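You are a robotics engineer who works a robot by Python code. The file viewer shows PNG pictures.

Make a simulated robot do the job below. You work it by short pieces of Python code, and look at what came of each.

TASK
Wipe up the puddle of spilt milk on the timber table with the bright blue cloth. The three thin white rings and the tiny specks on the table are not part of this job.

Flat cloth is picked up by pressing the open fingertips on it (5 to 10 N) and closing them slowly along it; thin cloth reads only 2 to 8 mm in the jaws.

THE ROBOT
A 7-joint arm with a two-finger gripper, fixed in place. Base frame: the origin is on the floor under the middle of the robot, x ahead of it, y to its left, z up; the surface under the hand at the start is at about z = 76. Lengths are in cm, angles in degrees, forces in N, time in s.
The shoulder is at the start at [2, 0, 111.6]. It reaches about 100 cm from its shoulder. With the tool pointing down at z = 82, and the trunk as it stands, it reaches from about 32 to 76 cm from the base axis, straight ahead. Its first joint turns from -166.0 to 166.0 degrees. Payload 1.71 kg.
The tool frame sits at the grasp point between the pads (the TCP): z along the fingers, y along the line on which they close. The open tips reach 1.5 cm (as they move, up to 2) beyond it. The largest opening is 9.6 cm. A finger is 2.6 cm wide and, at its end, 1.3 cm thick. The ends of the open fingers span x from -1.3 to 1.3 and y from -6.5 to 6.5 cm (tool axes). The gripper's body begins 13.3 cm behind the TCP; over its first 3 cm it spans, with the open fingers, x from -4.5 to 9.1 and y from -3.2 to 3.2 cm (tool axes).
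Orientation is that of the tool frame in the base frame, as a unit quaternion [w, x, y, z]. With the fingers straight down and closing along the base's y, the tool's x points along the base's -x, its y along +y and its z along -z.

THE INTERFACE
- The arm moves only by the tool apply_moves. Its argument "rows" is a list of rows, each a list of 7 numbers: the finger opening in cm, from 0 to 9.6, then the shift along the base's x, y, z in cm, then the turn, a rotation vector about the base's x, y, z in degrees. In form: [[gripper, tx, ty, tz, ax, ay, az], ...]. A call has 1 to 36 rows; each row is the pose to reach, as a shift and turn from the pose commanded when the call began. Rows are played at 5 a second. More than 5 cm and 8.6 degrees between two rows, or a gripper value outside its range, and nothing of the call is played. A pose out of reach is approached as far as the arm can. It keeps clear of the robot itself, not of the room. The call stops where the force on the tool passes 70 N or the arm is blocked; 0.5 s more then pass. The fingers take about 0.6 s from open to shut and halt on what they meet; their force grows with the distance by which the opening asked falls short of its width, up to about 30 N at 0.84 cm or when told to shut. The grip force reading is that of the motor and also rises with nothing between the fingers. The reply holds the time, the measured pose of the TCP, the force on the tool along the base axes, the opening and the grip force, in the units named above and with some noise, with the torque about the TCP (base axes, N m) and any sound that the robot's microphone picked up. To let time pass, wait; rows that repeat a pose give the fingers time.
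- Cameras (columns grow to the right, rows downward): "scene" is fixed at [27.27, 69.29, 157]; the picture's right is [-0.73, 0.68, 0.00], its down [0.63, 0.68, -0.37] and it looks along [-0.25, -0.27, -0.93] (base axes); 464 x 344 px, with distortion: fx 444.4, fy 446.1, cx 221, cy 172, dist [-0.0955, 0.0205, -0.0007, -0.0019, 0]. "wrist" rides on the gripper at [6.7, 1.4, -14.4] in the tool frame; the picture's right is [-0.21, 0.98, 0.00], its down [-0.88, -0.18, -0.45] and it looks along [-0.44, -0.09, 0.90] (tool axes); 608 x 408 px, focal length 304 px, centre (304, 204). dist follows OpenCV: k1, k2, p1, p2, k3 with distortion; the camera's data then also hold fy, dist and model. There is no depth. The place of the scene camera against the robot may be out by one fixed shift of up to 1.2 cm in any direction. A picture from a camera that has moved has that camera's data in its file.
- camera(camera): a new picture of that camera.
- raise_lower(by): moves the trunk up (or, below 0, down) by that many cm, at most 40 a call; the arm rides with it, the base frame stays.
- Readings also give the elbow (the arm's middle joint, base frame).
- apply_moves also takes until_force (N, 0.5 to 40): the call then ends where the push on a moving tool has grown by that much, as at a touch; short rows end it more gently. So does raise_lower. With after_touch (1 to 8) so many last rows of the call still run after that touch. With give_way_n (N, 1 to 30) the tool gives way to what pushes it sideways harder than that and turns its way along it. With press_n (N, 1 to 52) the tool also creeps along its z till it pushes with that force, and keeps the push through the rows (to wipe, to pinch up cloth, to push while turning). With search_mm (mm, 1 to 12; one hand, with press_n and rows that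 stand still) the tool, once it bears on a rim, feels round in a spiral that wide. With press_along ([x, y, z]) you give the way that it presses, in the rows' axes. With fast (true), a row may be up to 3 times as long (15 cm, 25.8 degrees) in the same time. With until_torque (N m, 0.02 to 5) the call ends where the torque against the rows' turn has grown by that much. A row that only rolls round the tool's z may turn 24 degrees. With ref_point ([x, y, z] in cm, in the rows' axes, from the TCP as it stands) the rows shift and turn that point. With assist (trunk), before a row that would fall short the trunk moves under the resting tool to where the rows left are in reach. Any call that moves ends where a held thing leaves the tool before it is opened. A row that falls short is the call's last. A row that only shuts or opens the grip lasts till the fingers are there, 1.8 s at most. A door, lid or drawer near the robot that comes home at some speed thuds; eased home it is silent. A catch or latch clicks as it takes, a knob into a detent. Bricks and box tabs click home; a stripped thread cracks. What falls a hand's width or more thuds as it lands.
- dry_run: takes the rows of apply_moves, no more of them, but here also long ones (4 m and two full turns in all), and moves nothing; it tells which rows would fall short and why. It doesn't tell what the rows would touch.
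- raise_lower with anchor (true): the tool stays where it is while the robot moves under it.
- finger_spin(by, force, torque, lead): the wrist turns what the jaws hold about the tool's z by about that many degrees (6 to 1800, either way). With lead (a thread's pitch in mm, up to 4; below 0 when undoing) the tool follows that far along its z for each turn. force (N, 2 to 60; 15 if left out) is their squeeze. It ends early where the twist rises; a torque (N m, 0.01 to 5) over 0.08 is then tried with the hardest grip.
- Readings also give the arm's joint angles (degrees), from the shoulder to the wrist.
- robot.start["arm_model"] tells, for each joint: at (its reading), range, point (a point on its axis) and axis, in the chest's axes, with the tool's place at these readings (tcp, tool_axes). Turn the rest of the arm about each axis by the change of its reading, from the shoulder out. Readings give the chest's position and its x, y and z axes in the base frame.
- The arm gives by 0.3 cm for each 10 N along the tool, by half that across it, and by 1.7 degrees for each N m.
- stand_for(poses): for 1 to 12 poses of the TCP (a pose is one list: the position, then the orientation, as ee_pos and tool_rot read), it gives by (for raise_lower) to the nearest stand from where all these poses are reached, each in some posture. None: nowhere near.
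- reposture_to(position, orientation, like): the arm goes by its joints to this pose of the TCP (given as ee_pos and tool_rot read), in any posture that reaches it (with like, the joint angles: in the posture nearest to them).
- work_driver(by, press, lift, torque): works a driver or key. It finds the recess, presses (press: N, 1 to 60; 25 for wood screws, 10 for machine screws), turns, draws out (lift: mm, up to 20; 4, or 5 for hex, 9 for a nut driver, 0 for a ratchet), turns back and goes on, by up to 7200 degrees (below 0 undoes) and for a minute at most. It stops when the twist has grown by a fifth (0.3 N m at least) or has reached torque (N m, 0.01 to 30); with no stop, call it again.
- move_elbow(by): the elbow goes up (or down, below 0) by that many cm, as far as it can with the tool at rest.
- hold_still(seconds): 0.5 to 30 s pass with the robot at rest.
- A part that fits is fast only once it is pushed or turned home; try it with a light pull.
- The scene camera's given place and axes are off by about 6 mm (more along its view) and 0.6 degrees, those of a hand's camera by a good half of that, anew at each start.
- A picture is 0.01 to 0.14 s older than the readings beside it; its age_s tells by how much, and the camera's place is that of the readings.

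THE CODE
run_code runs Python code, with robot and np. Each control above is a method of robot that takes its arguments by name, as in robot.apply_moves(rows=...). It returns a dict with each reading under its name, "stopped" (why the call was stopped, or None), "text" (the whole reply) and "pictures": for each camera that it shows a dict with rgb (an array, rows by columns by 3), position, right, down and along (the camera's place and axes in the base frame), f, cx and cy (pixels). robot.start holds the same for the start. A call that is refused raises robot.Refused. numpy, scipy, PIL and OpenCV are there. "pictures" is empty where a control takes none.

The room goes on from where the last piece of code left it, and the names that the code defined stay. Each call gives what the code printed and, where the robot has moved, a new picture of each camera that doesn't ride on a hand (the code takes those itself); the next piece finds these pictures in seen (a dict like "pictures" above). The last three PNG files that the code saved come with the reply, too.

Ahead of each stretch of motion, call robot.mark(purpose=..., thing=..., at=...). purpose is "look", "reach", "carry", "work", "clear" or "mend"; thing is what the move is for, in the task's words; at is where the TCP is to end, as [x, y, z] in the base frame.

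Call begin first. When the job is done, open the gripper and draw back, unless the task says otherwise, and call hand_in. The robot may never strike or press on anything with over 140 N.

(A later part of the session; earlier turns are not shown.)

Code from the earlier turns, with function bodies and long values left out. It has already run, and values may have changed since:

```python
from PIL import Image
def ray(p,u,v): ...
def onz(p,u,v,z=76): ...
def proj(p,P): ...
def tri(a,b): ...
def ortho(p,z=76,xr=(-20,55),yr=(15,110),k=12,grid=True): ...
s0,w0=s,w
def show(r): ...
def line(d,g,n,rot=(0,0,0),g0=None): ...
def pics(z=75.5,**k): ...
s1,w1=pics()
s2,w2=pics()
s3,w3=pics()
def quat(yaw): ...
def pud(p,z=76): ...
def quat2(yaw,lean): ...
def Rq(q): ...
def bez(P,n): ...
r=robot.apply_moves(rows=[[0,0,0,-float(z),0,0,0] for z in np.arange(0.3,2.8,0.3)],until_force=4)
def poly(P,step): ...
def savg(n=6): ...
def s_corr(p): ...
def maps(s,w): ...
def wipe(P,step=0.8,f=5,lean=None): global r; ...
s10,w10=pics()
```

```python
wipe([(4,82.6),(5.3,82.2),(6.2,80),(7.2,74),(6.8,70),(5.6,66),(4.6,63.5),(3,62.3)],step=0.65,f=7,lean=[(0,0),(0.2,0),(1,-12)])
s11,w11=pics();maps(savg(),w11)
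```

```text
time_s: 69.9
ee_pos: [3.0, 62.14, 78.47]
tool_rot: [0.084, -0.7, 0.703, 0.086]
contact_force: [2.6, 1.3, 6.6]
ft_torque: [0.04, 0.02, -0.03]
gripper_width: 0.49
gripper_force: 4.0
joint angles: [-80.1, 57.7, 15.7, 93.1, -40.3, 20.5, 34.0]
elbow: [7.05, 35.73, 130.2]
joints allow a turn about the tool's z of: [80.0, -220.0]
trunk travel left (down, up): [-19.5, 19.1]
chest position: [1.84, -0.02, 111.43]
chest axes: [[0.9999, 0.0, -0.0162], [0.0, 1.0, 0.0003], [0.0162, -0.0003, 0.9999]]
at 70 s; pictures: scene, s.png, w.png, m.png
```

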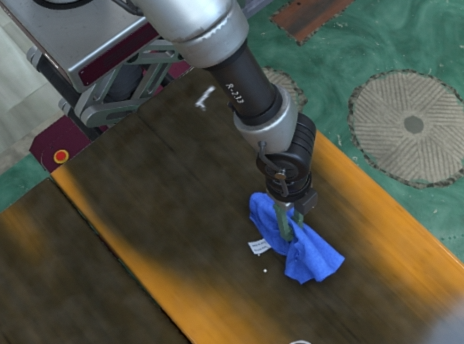

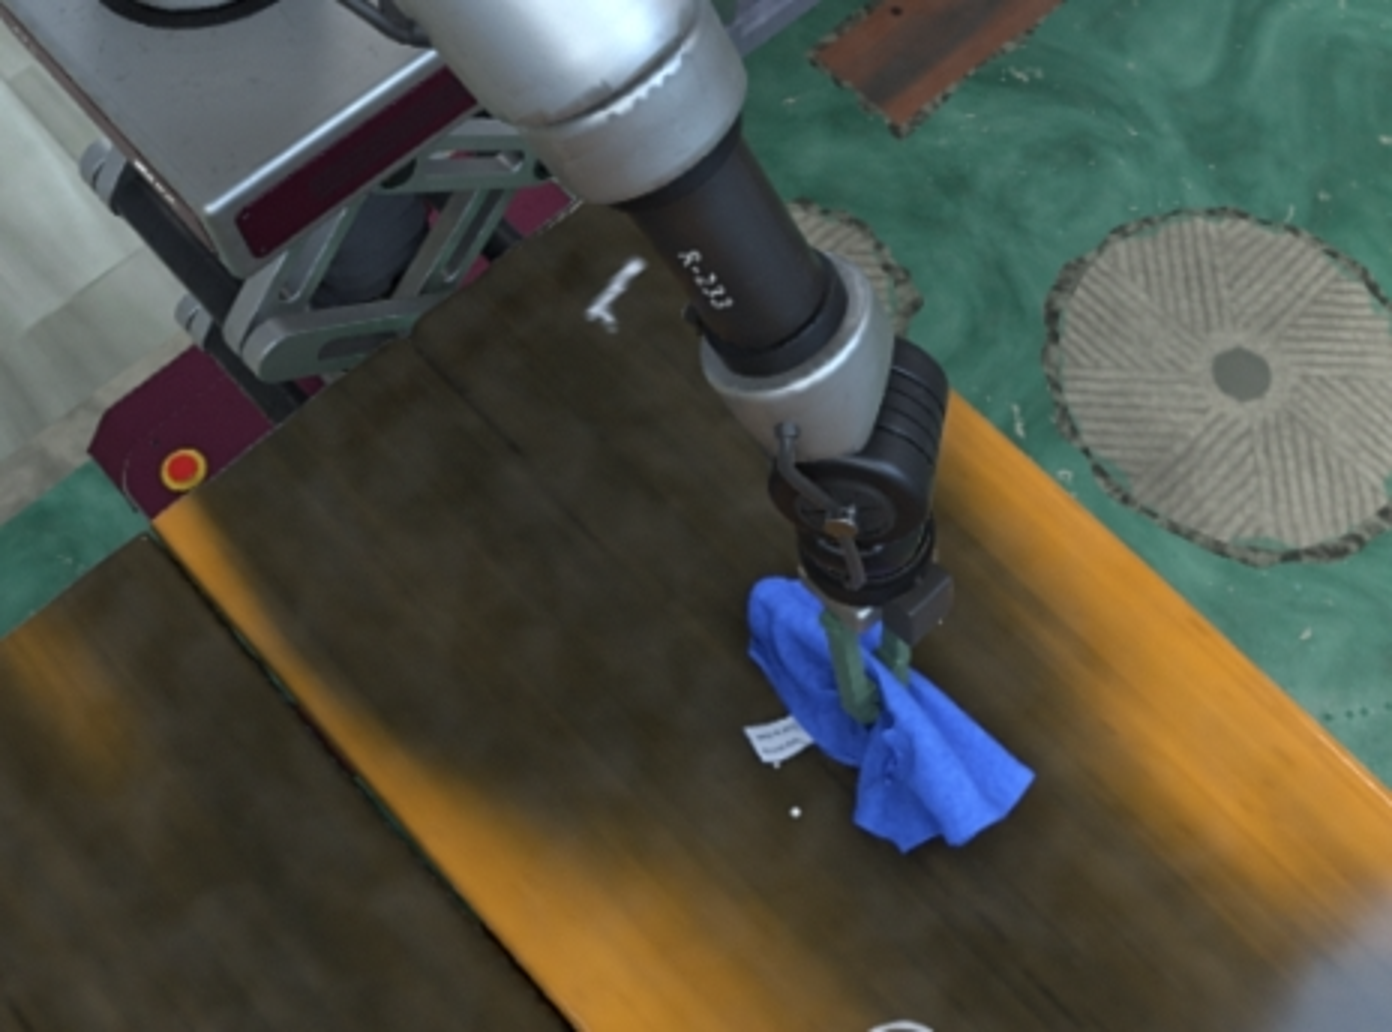

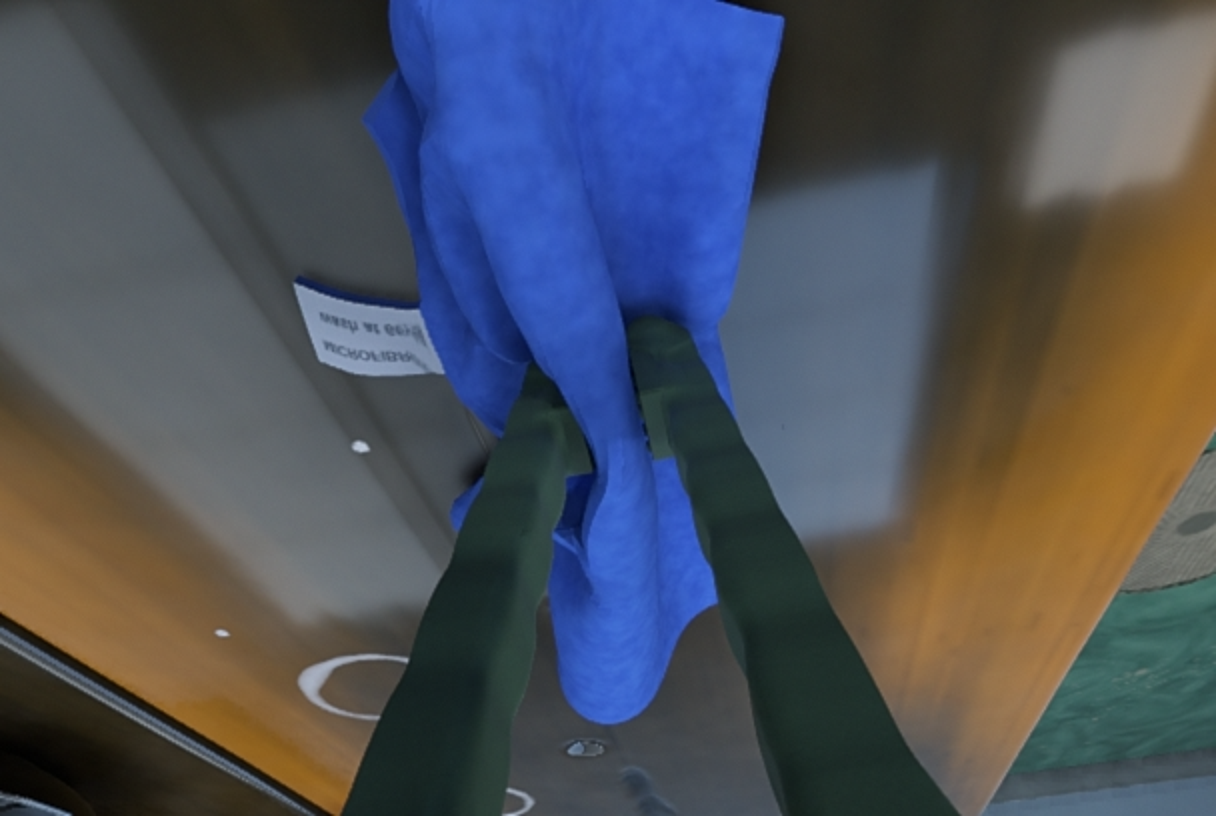

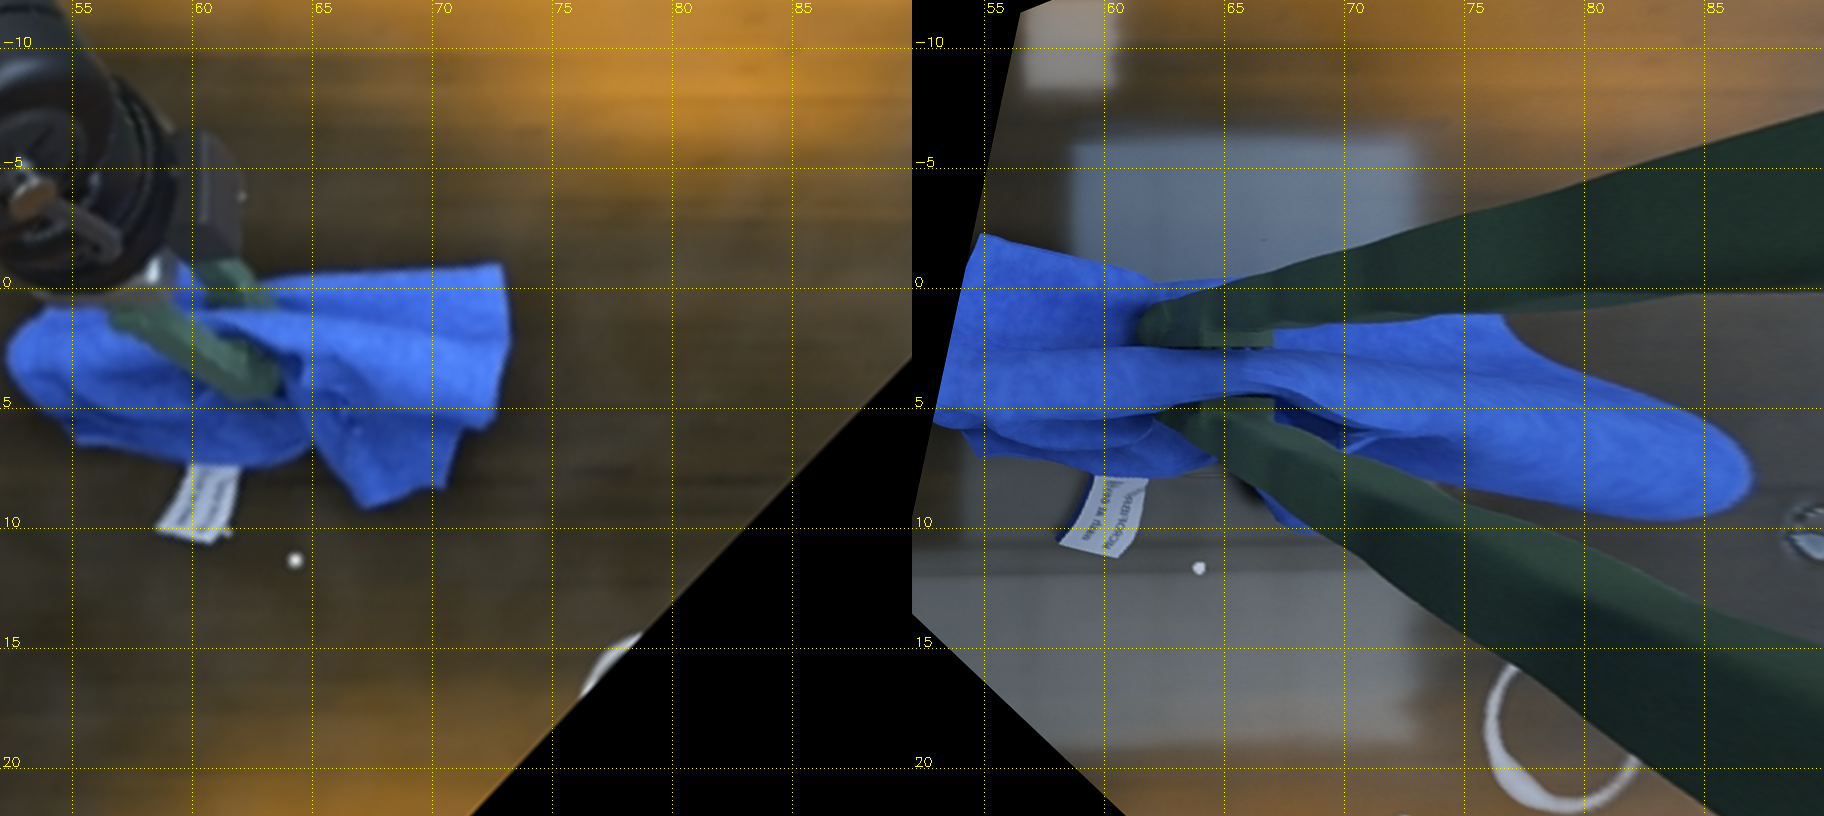

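```python
ref=dict(s0);ref['rgb']=np.mean([p['rgb'] for p in (s0,s1,s2,s3,robot.start['pictures']['scene'])],0)
def diff(p,g=8):
    a=p['rgb'].astype(float);b=ref['rgb']
    m=(slice(280,335),slice(235,290))
    a=a*(b[m].mean((0,1))/a[m].mean((0,1)))
    q=dict(p);q['rgb']=np.clip(128+g*(a-b),0,255).astype('u1')
    return ortho(s_corr(q),xr=(-12,22),yr=(52,90),k=24)
Image.fromarray(np.hstack([diff(s10),diff(savg())])).save('d.png')
```

```text
at 70 s; pictures: d.png
```

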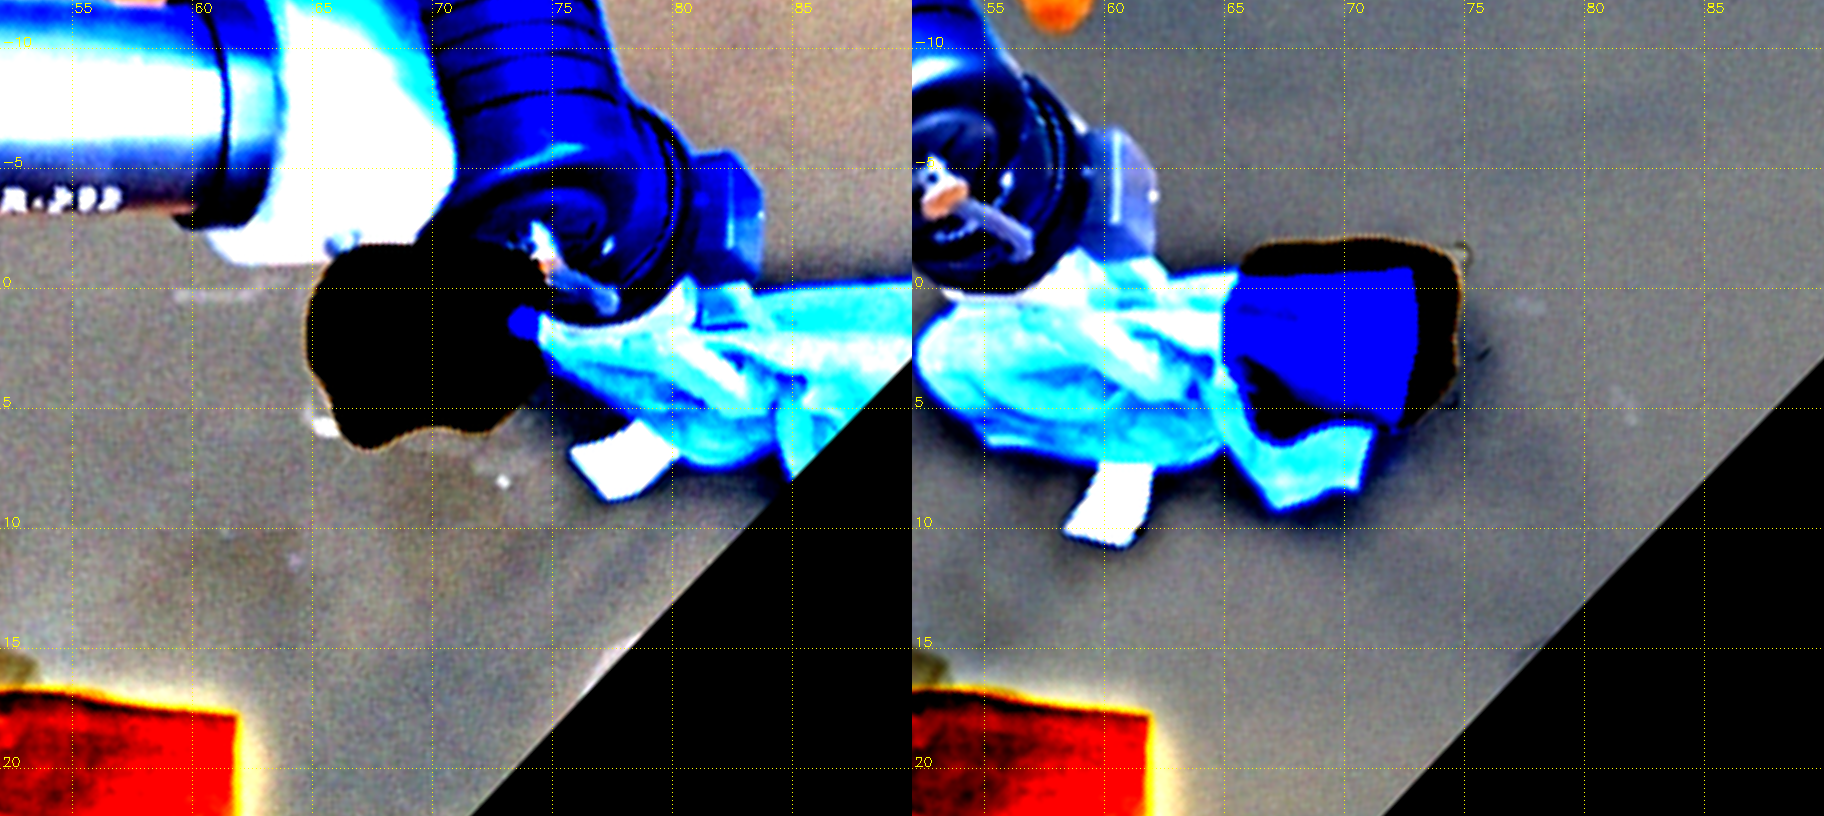

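```python
wipe([(3,62.3),(1.4,62.6),(0.8,64.2),(1.3,67),(2.6,69.3),(4.4,70),(5.8,68.8),(6,66.5),(5,64)],step=0.7,f=7)
cur=np.array(r['ee_pos']);Rc=Rq(r['tool_rot'])
tgt=np.array([26.8,54.0,88.0]);n=22
pts=bez([cur,cur+[0,0,15],[20,55,93],tgt],n)-cur
rv=(Rq([0,0,1,0])*Rc.inv()).as_rotvec(degrees=True)
rows=[]
for i,p in enumerate(pts):
    t=np.clip((i+1-4)/(n-4),0,1);e=t*t*(3-2*t)
    rows.append([0,*p.tolist(),*(rv*e).tolist()])
t=robot.dry_run(rows=rows)['text'];print(t);assert 'every row' in t
robot.mark(purpose='carry',thing='bright blue cloth',at=[26.8,54,79])
r=robot.apply_moves(rows=rows);print(r['text'])
s12,w12=pics();sa=savg()
o=ortho(s_corr(sa),xr=(-12,22),yr=(52,90),k=24,grid=False).astype(float)
Image.fromarray(np.hstack([np.clip((o-30)*3.5,0,255).astype('u1'),diff(sa)])).save('d.png')
```

```text
time_s: 75.7
ee_pos: [4.95, 64.04, 78.5]
tool_rot: [0.082, -0.7, 0.704, 0.084]
contact_force: [0.3, 3.1, 7.0]
ft_torque: [0.06, 0.04, -0.03]
gripper_width: 0.56
gripper_force: 3.9
joint angles: [-77.4, 59.6, 17.5, 88.5, -38.5, 23.8, 29.1]
elbow: [8.79, 35.8, 129.1]
joints allow a turn about the tool's z of: [110.0, -220.0]
trunk travel left (down, up): [-19.5, 19.1]
chest position: [1.85, -0.0, 111.43]
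chest axes: [[0.9999, 0.0, -0.0164], [0.0, 1.0, 0.0001], [0.0164, -0.0001, 0.9999]]
every row is in reach
time_s: 80.4
ee_pos: [26.96, 53.78, 87.65]
tool_rot: [-0.002, -0.003, 1.0, 0.001]
contact_force: [0.2, -0.3, -0.4]
ft_torque: [-0.02, 0.01, 0.03]
gripper_width: 0.56
gripper_force: 4.4
joint angles: [-63.3, 48.2, 5.3, 88.6, -6.6, 43.1, 71.2]
elbow: [16.35, 29.24, 135.45]
joints allow a turn about the tool's z of: [130.0, -280.0]
trunk travel left (down, up): [-19.5, 19.1]
chest position: [1.81, -0.0, 111.48]
chest axes: [[0.9999, 0.0, -0.0166], [0.0, 1.0, -0.0001], [0.0166, 0.0001, 0.9999]]
at 81 s; pictures: scene, s.png, w.png, d.png
```

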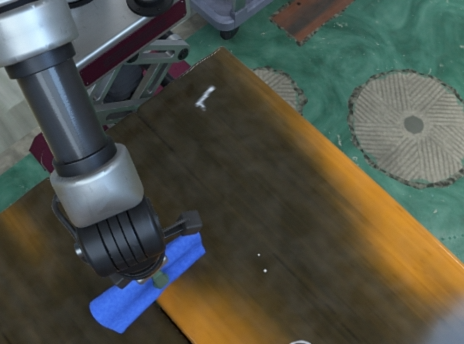

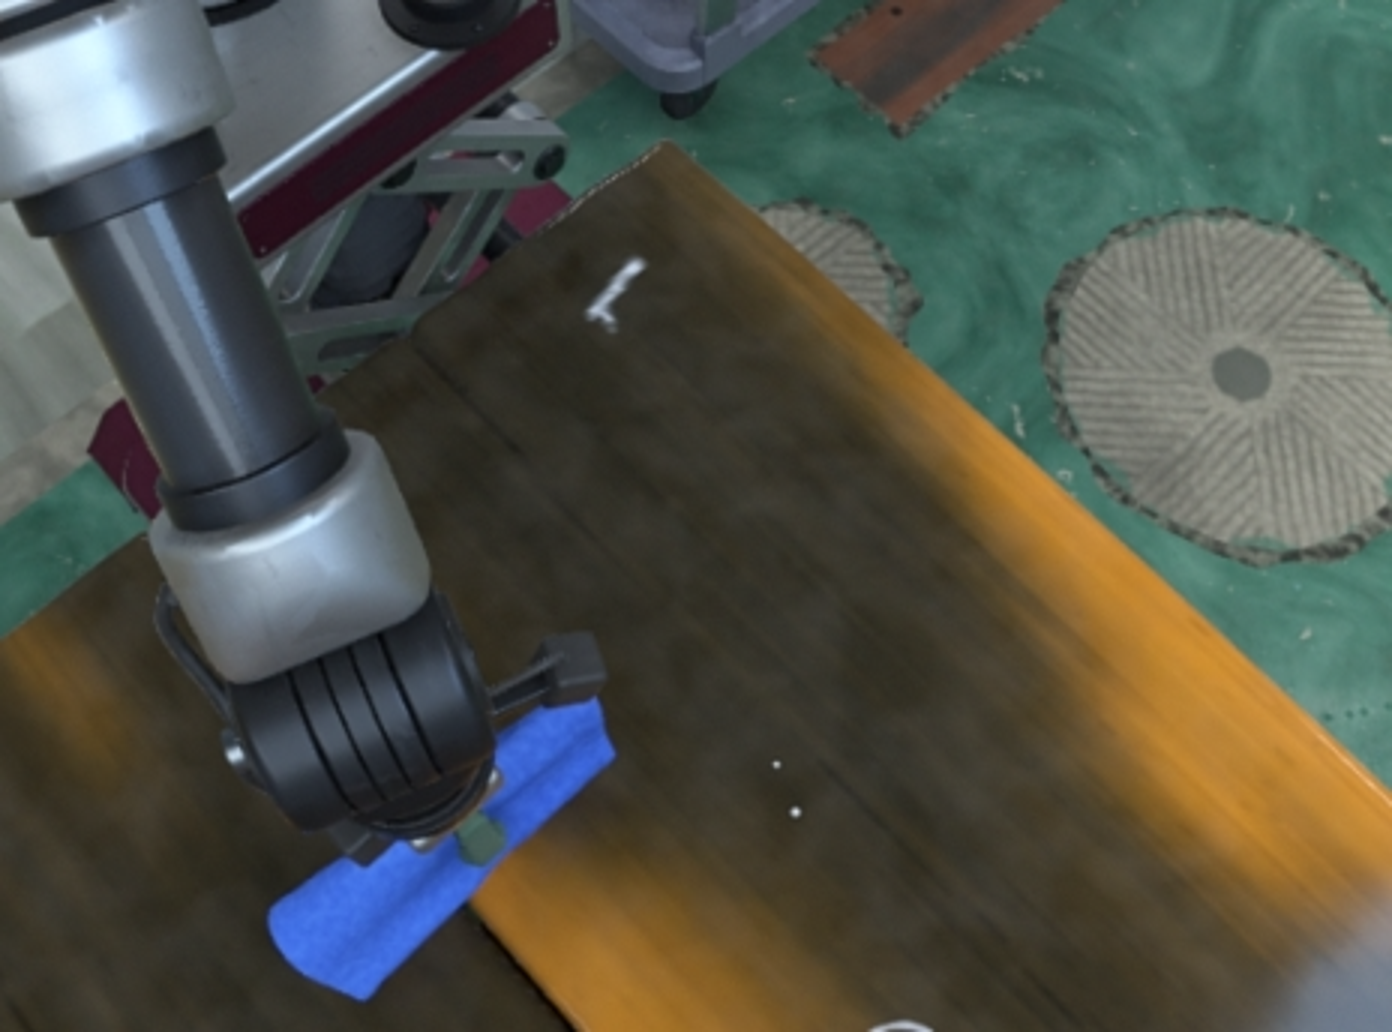

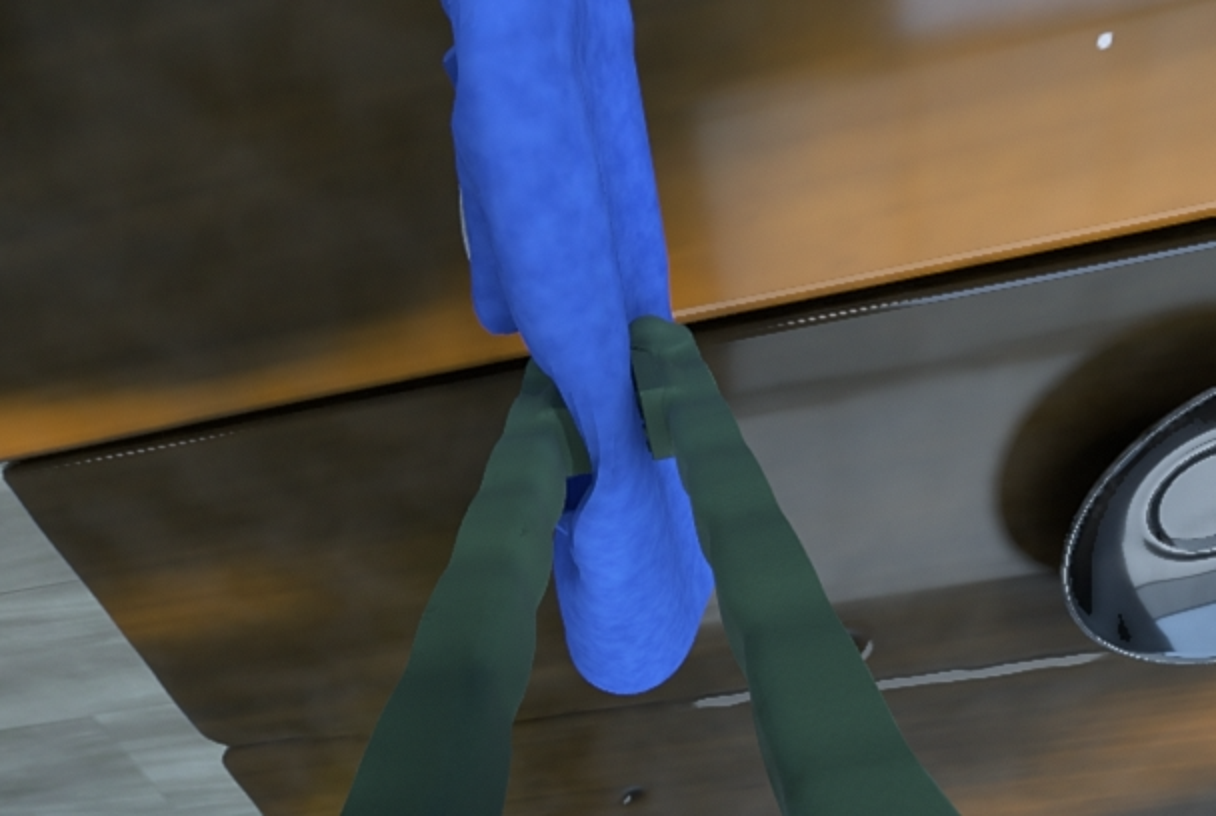

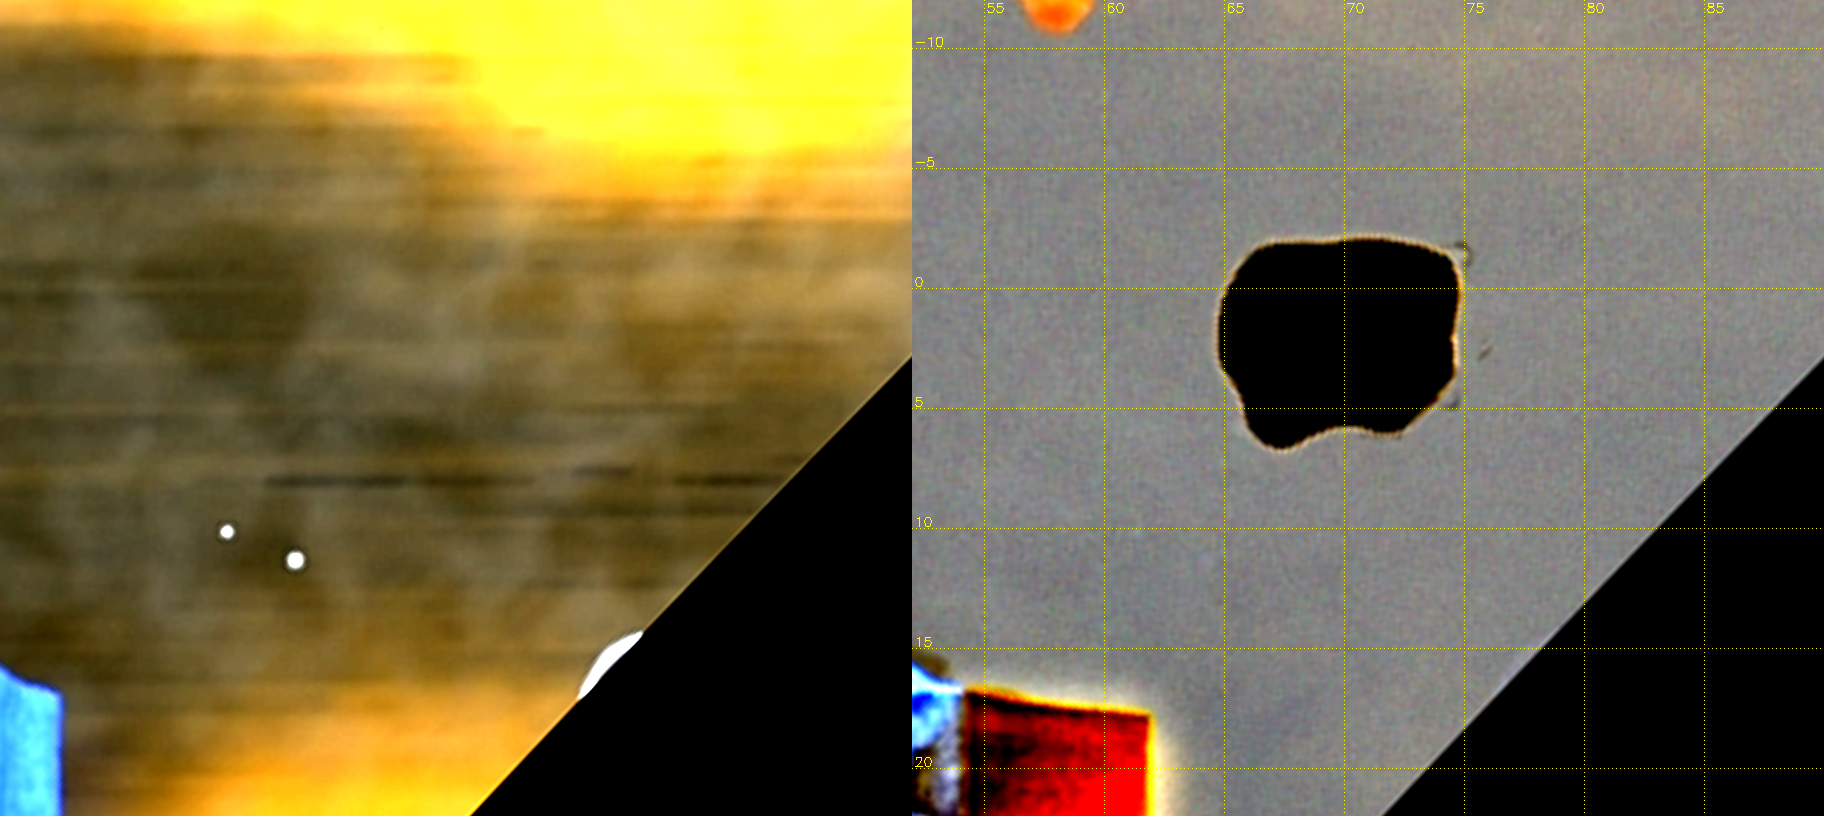

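```python
robot.mark(purpose='carry',thing='bright blue cloth',at=[26.8,54.5,79.0])
r=robot.apply_moves(rows=line([-0.15,0.7,-8.6],0,9));show(r)
robot.mark(purpose='clear',thing='bright blue cloth',at=[26.8,54.5,97])
rows=[[2.5,0,0,0,0,0,0],[5,0,0,0,0,0,0],[7.5,0,0,0.1,0,0,0]]+line([0,0,18],9.6,10,g0=8.5)
r=robot.apply_moves(rows=rows);show(r)
s13,w13=pics()
```

```text
{'time_s': 83.6, 'ee_pos': [26.6, 54.51, 79.18], 'tool_rot': [-0.001, -0.004, 1.0, 0.001], 'contact_force': [0.3, 0.0, 0.4], 'ft_torque': [-0.02, -0.03, 0.02], 'gripper_width': 0.56, 'gripper_force': 4.5, 'joint angles': [-63.8, 57.3, 5.1, 86.5, -8.4, 36.2, 72.8], 'stopped': None}
{'time_s': 87.0, 'ee_pos': [26.63, 54.35, 96.82], 'tool_rot': [-0.002, -0.004, 1.0, 0.0], 'contact_force': [0.2, -0.6, -0.5], 'ft_torque': [-0.01, -0.04, -0.02], 'gripper_width': 9.35, 'gripper_force': 0.1, 'joint angles': [-63.0, 41.0, 6.9, 84.5, -6.3, 54.6, 71.4], 'stopped': None}
at 87 s; pictures: scene, s.png, w.png
```

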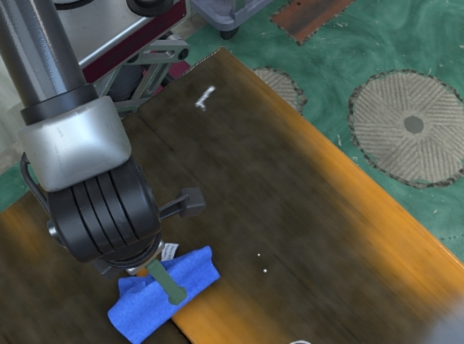

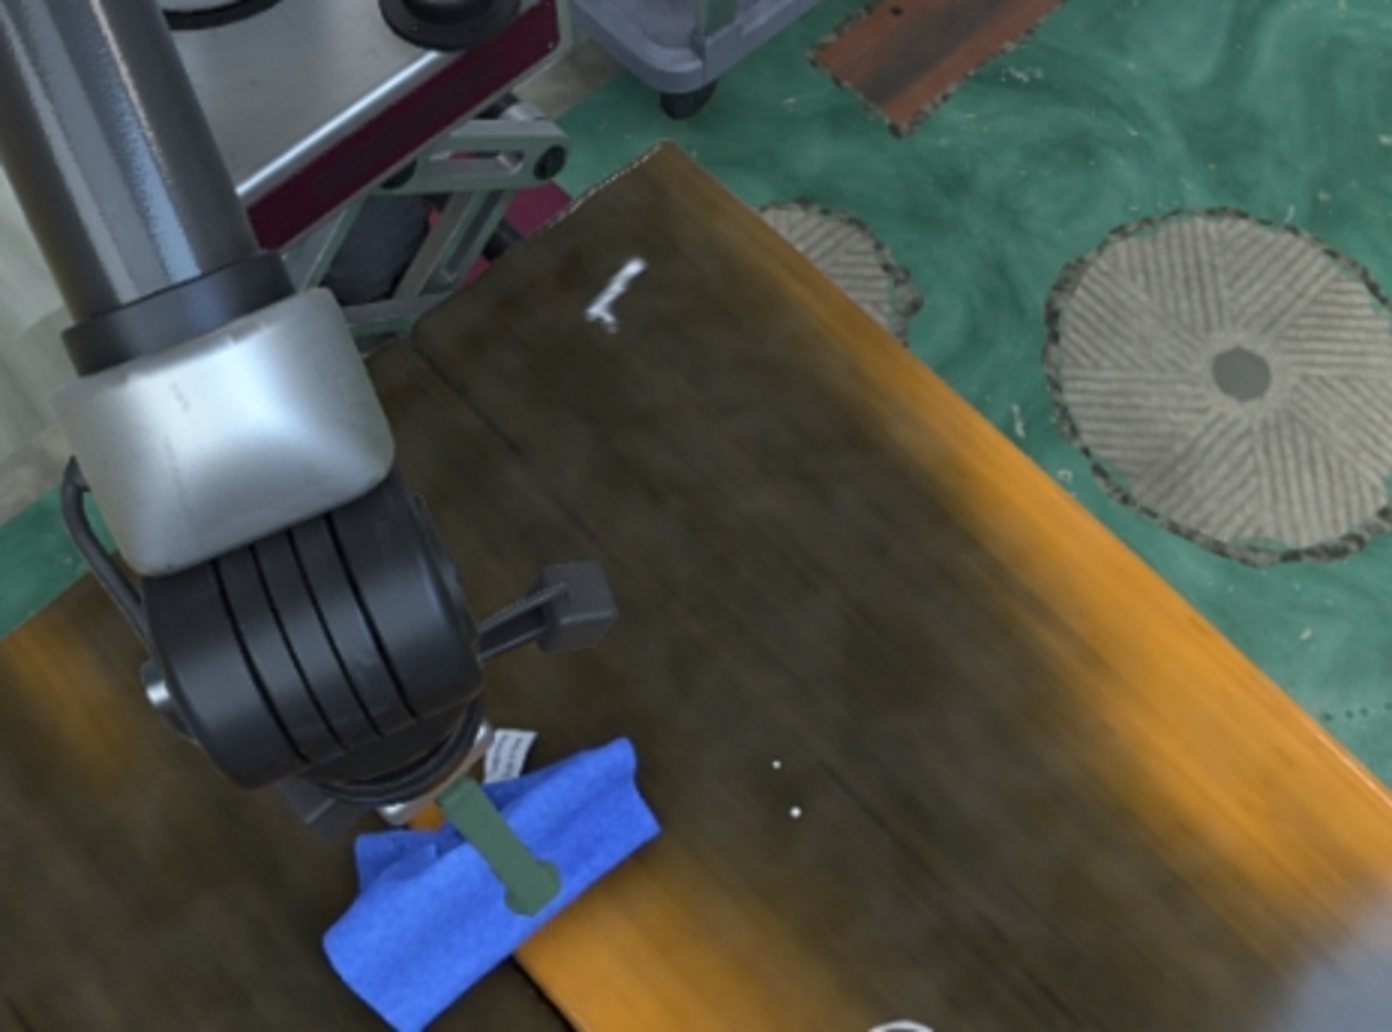

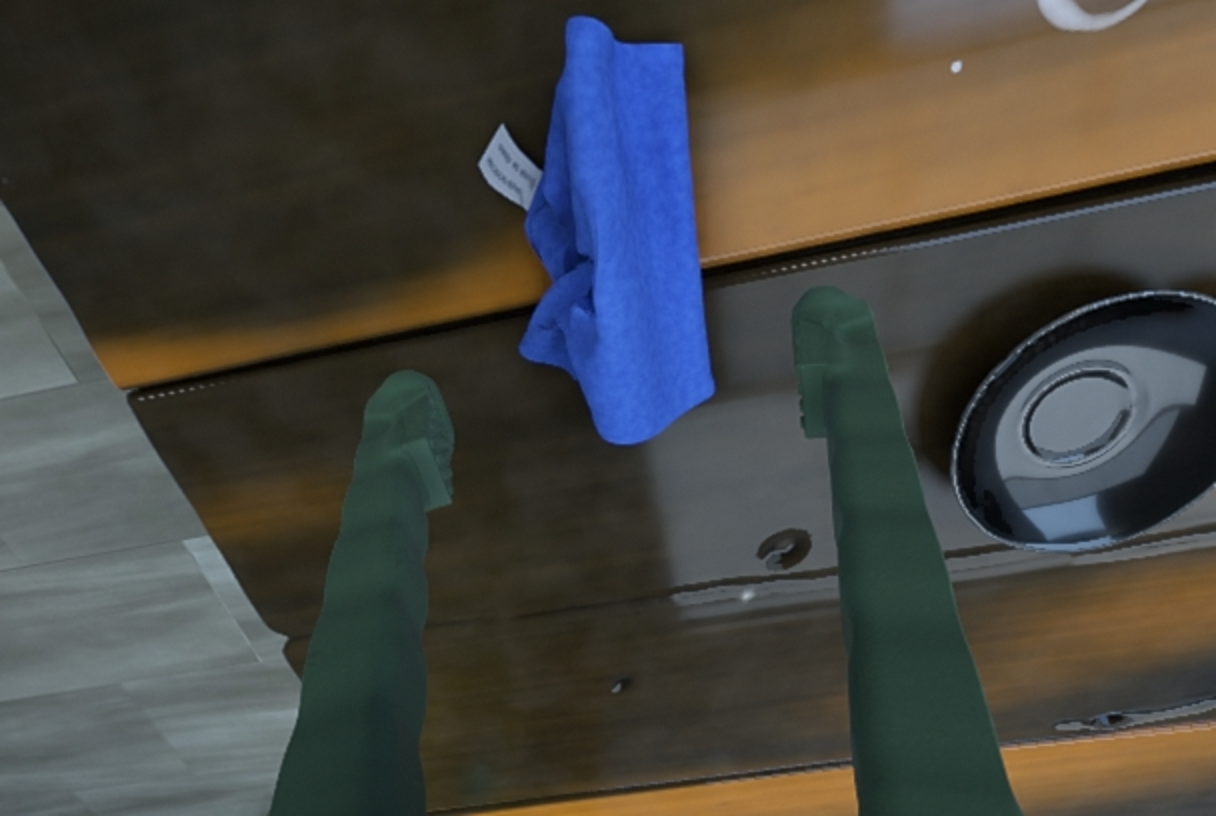

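Request:
hand_in()

```text
Handed in.
```

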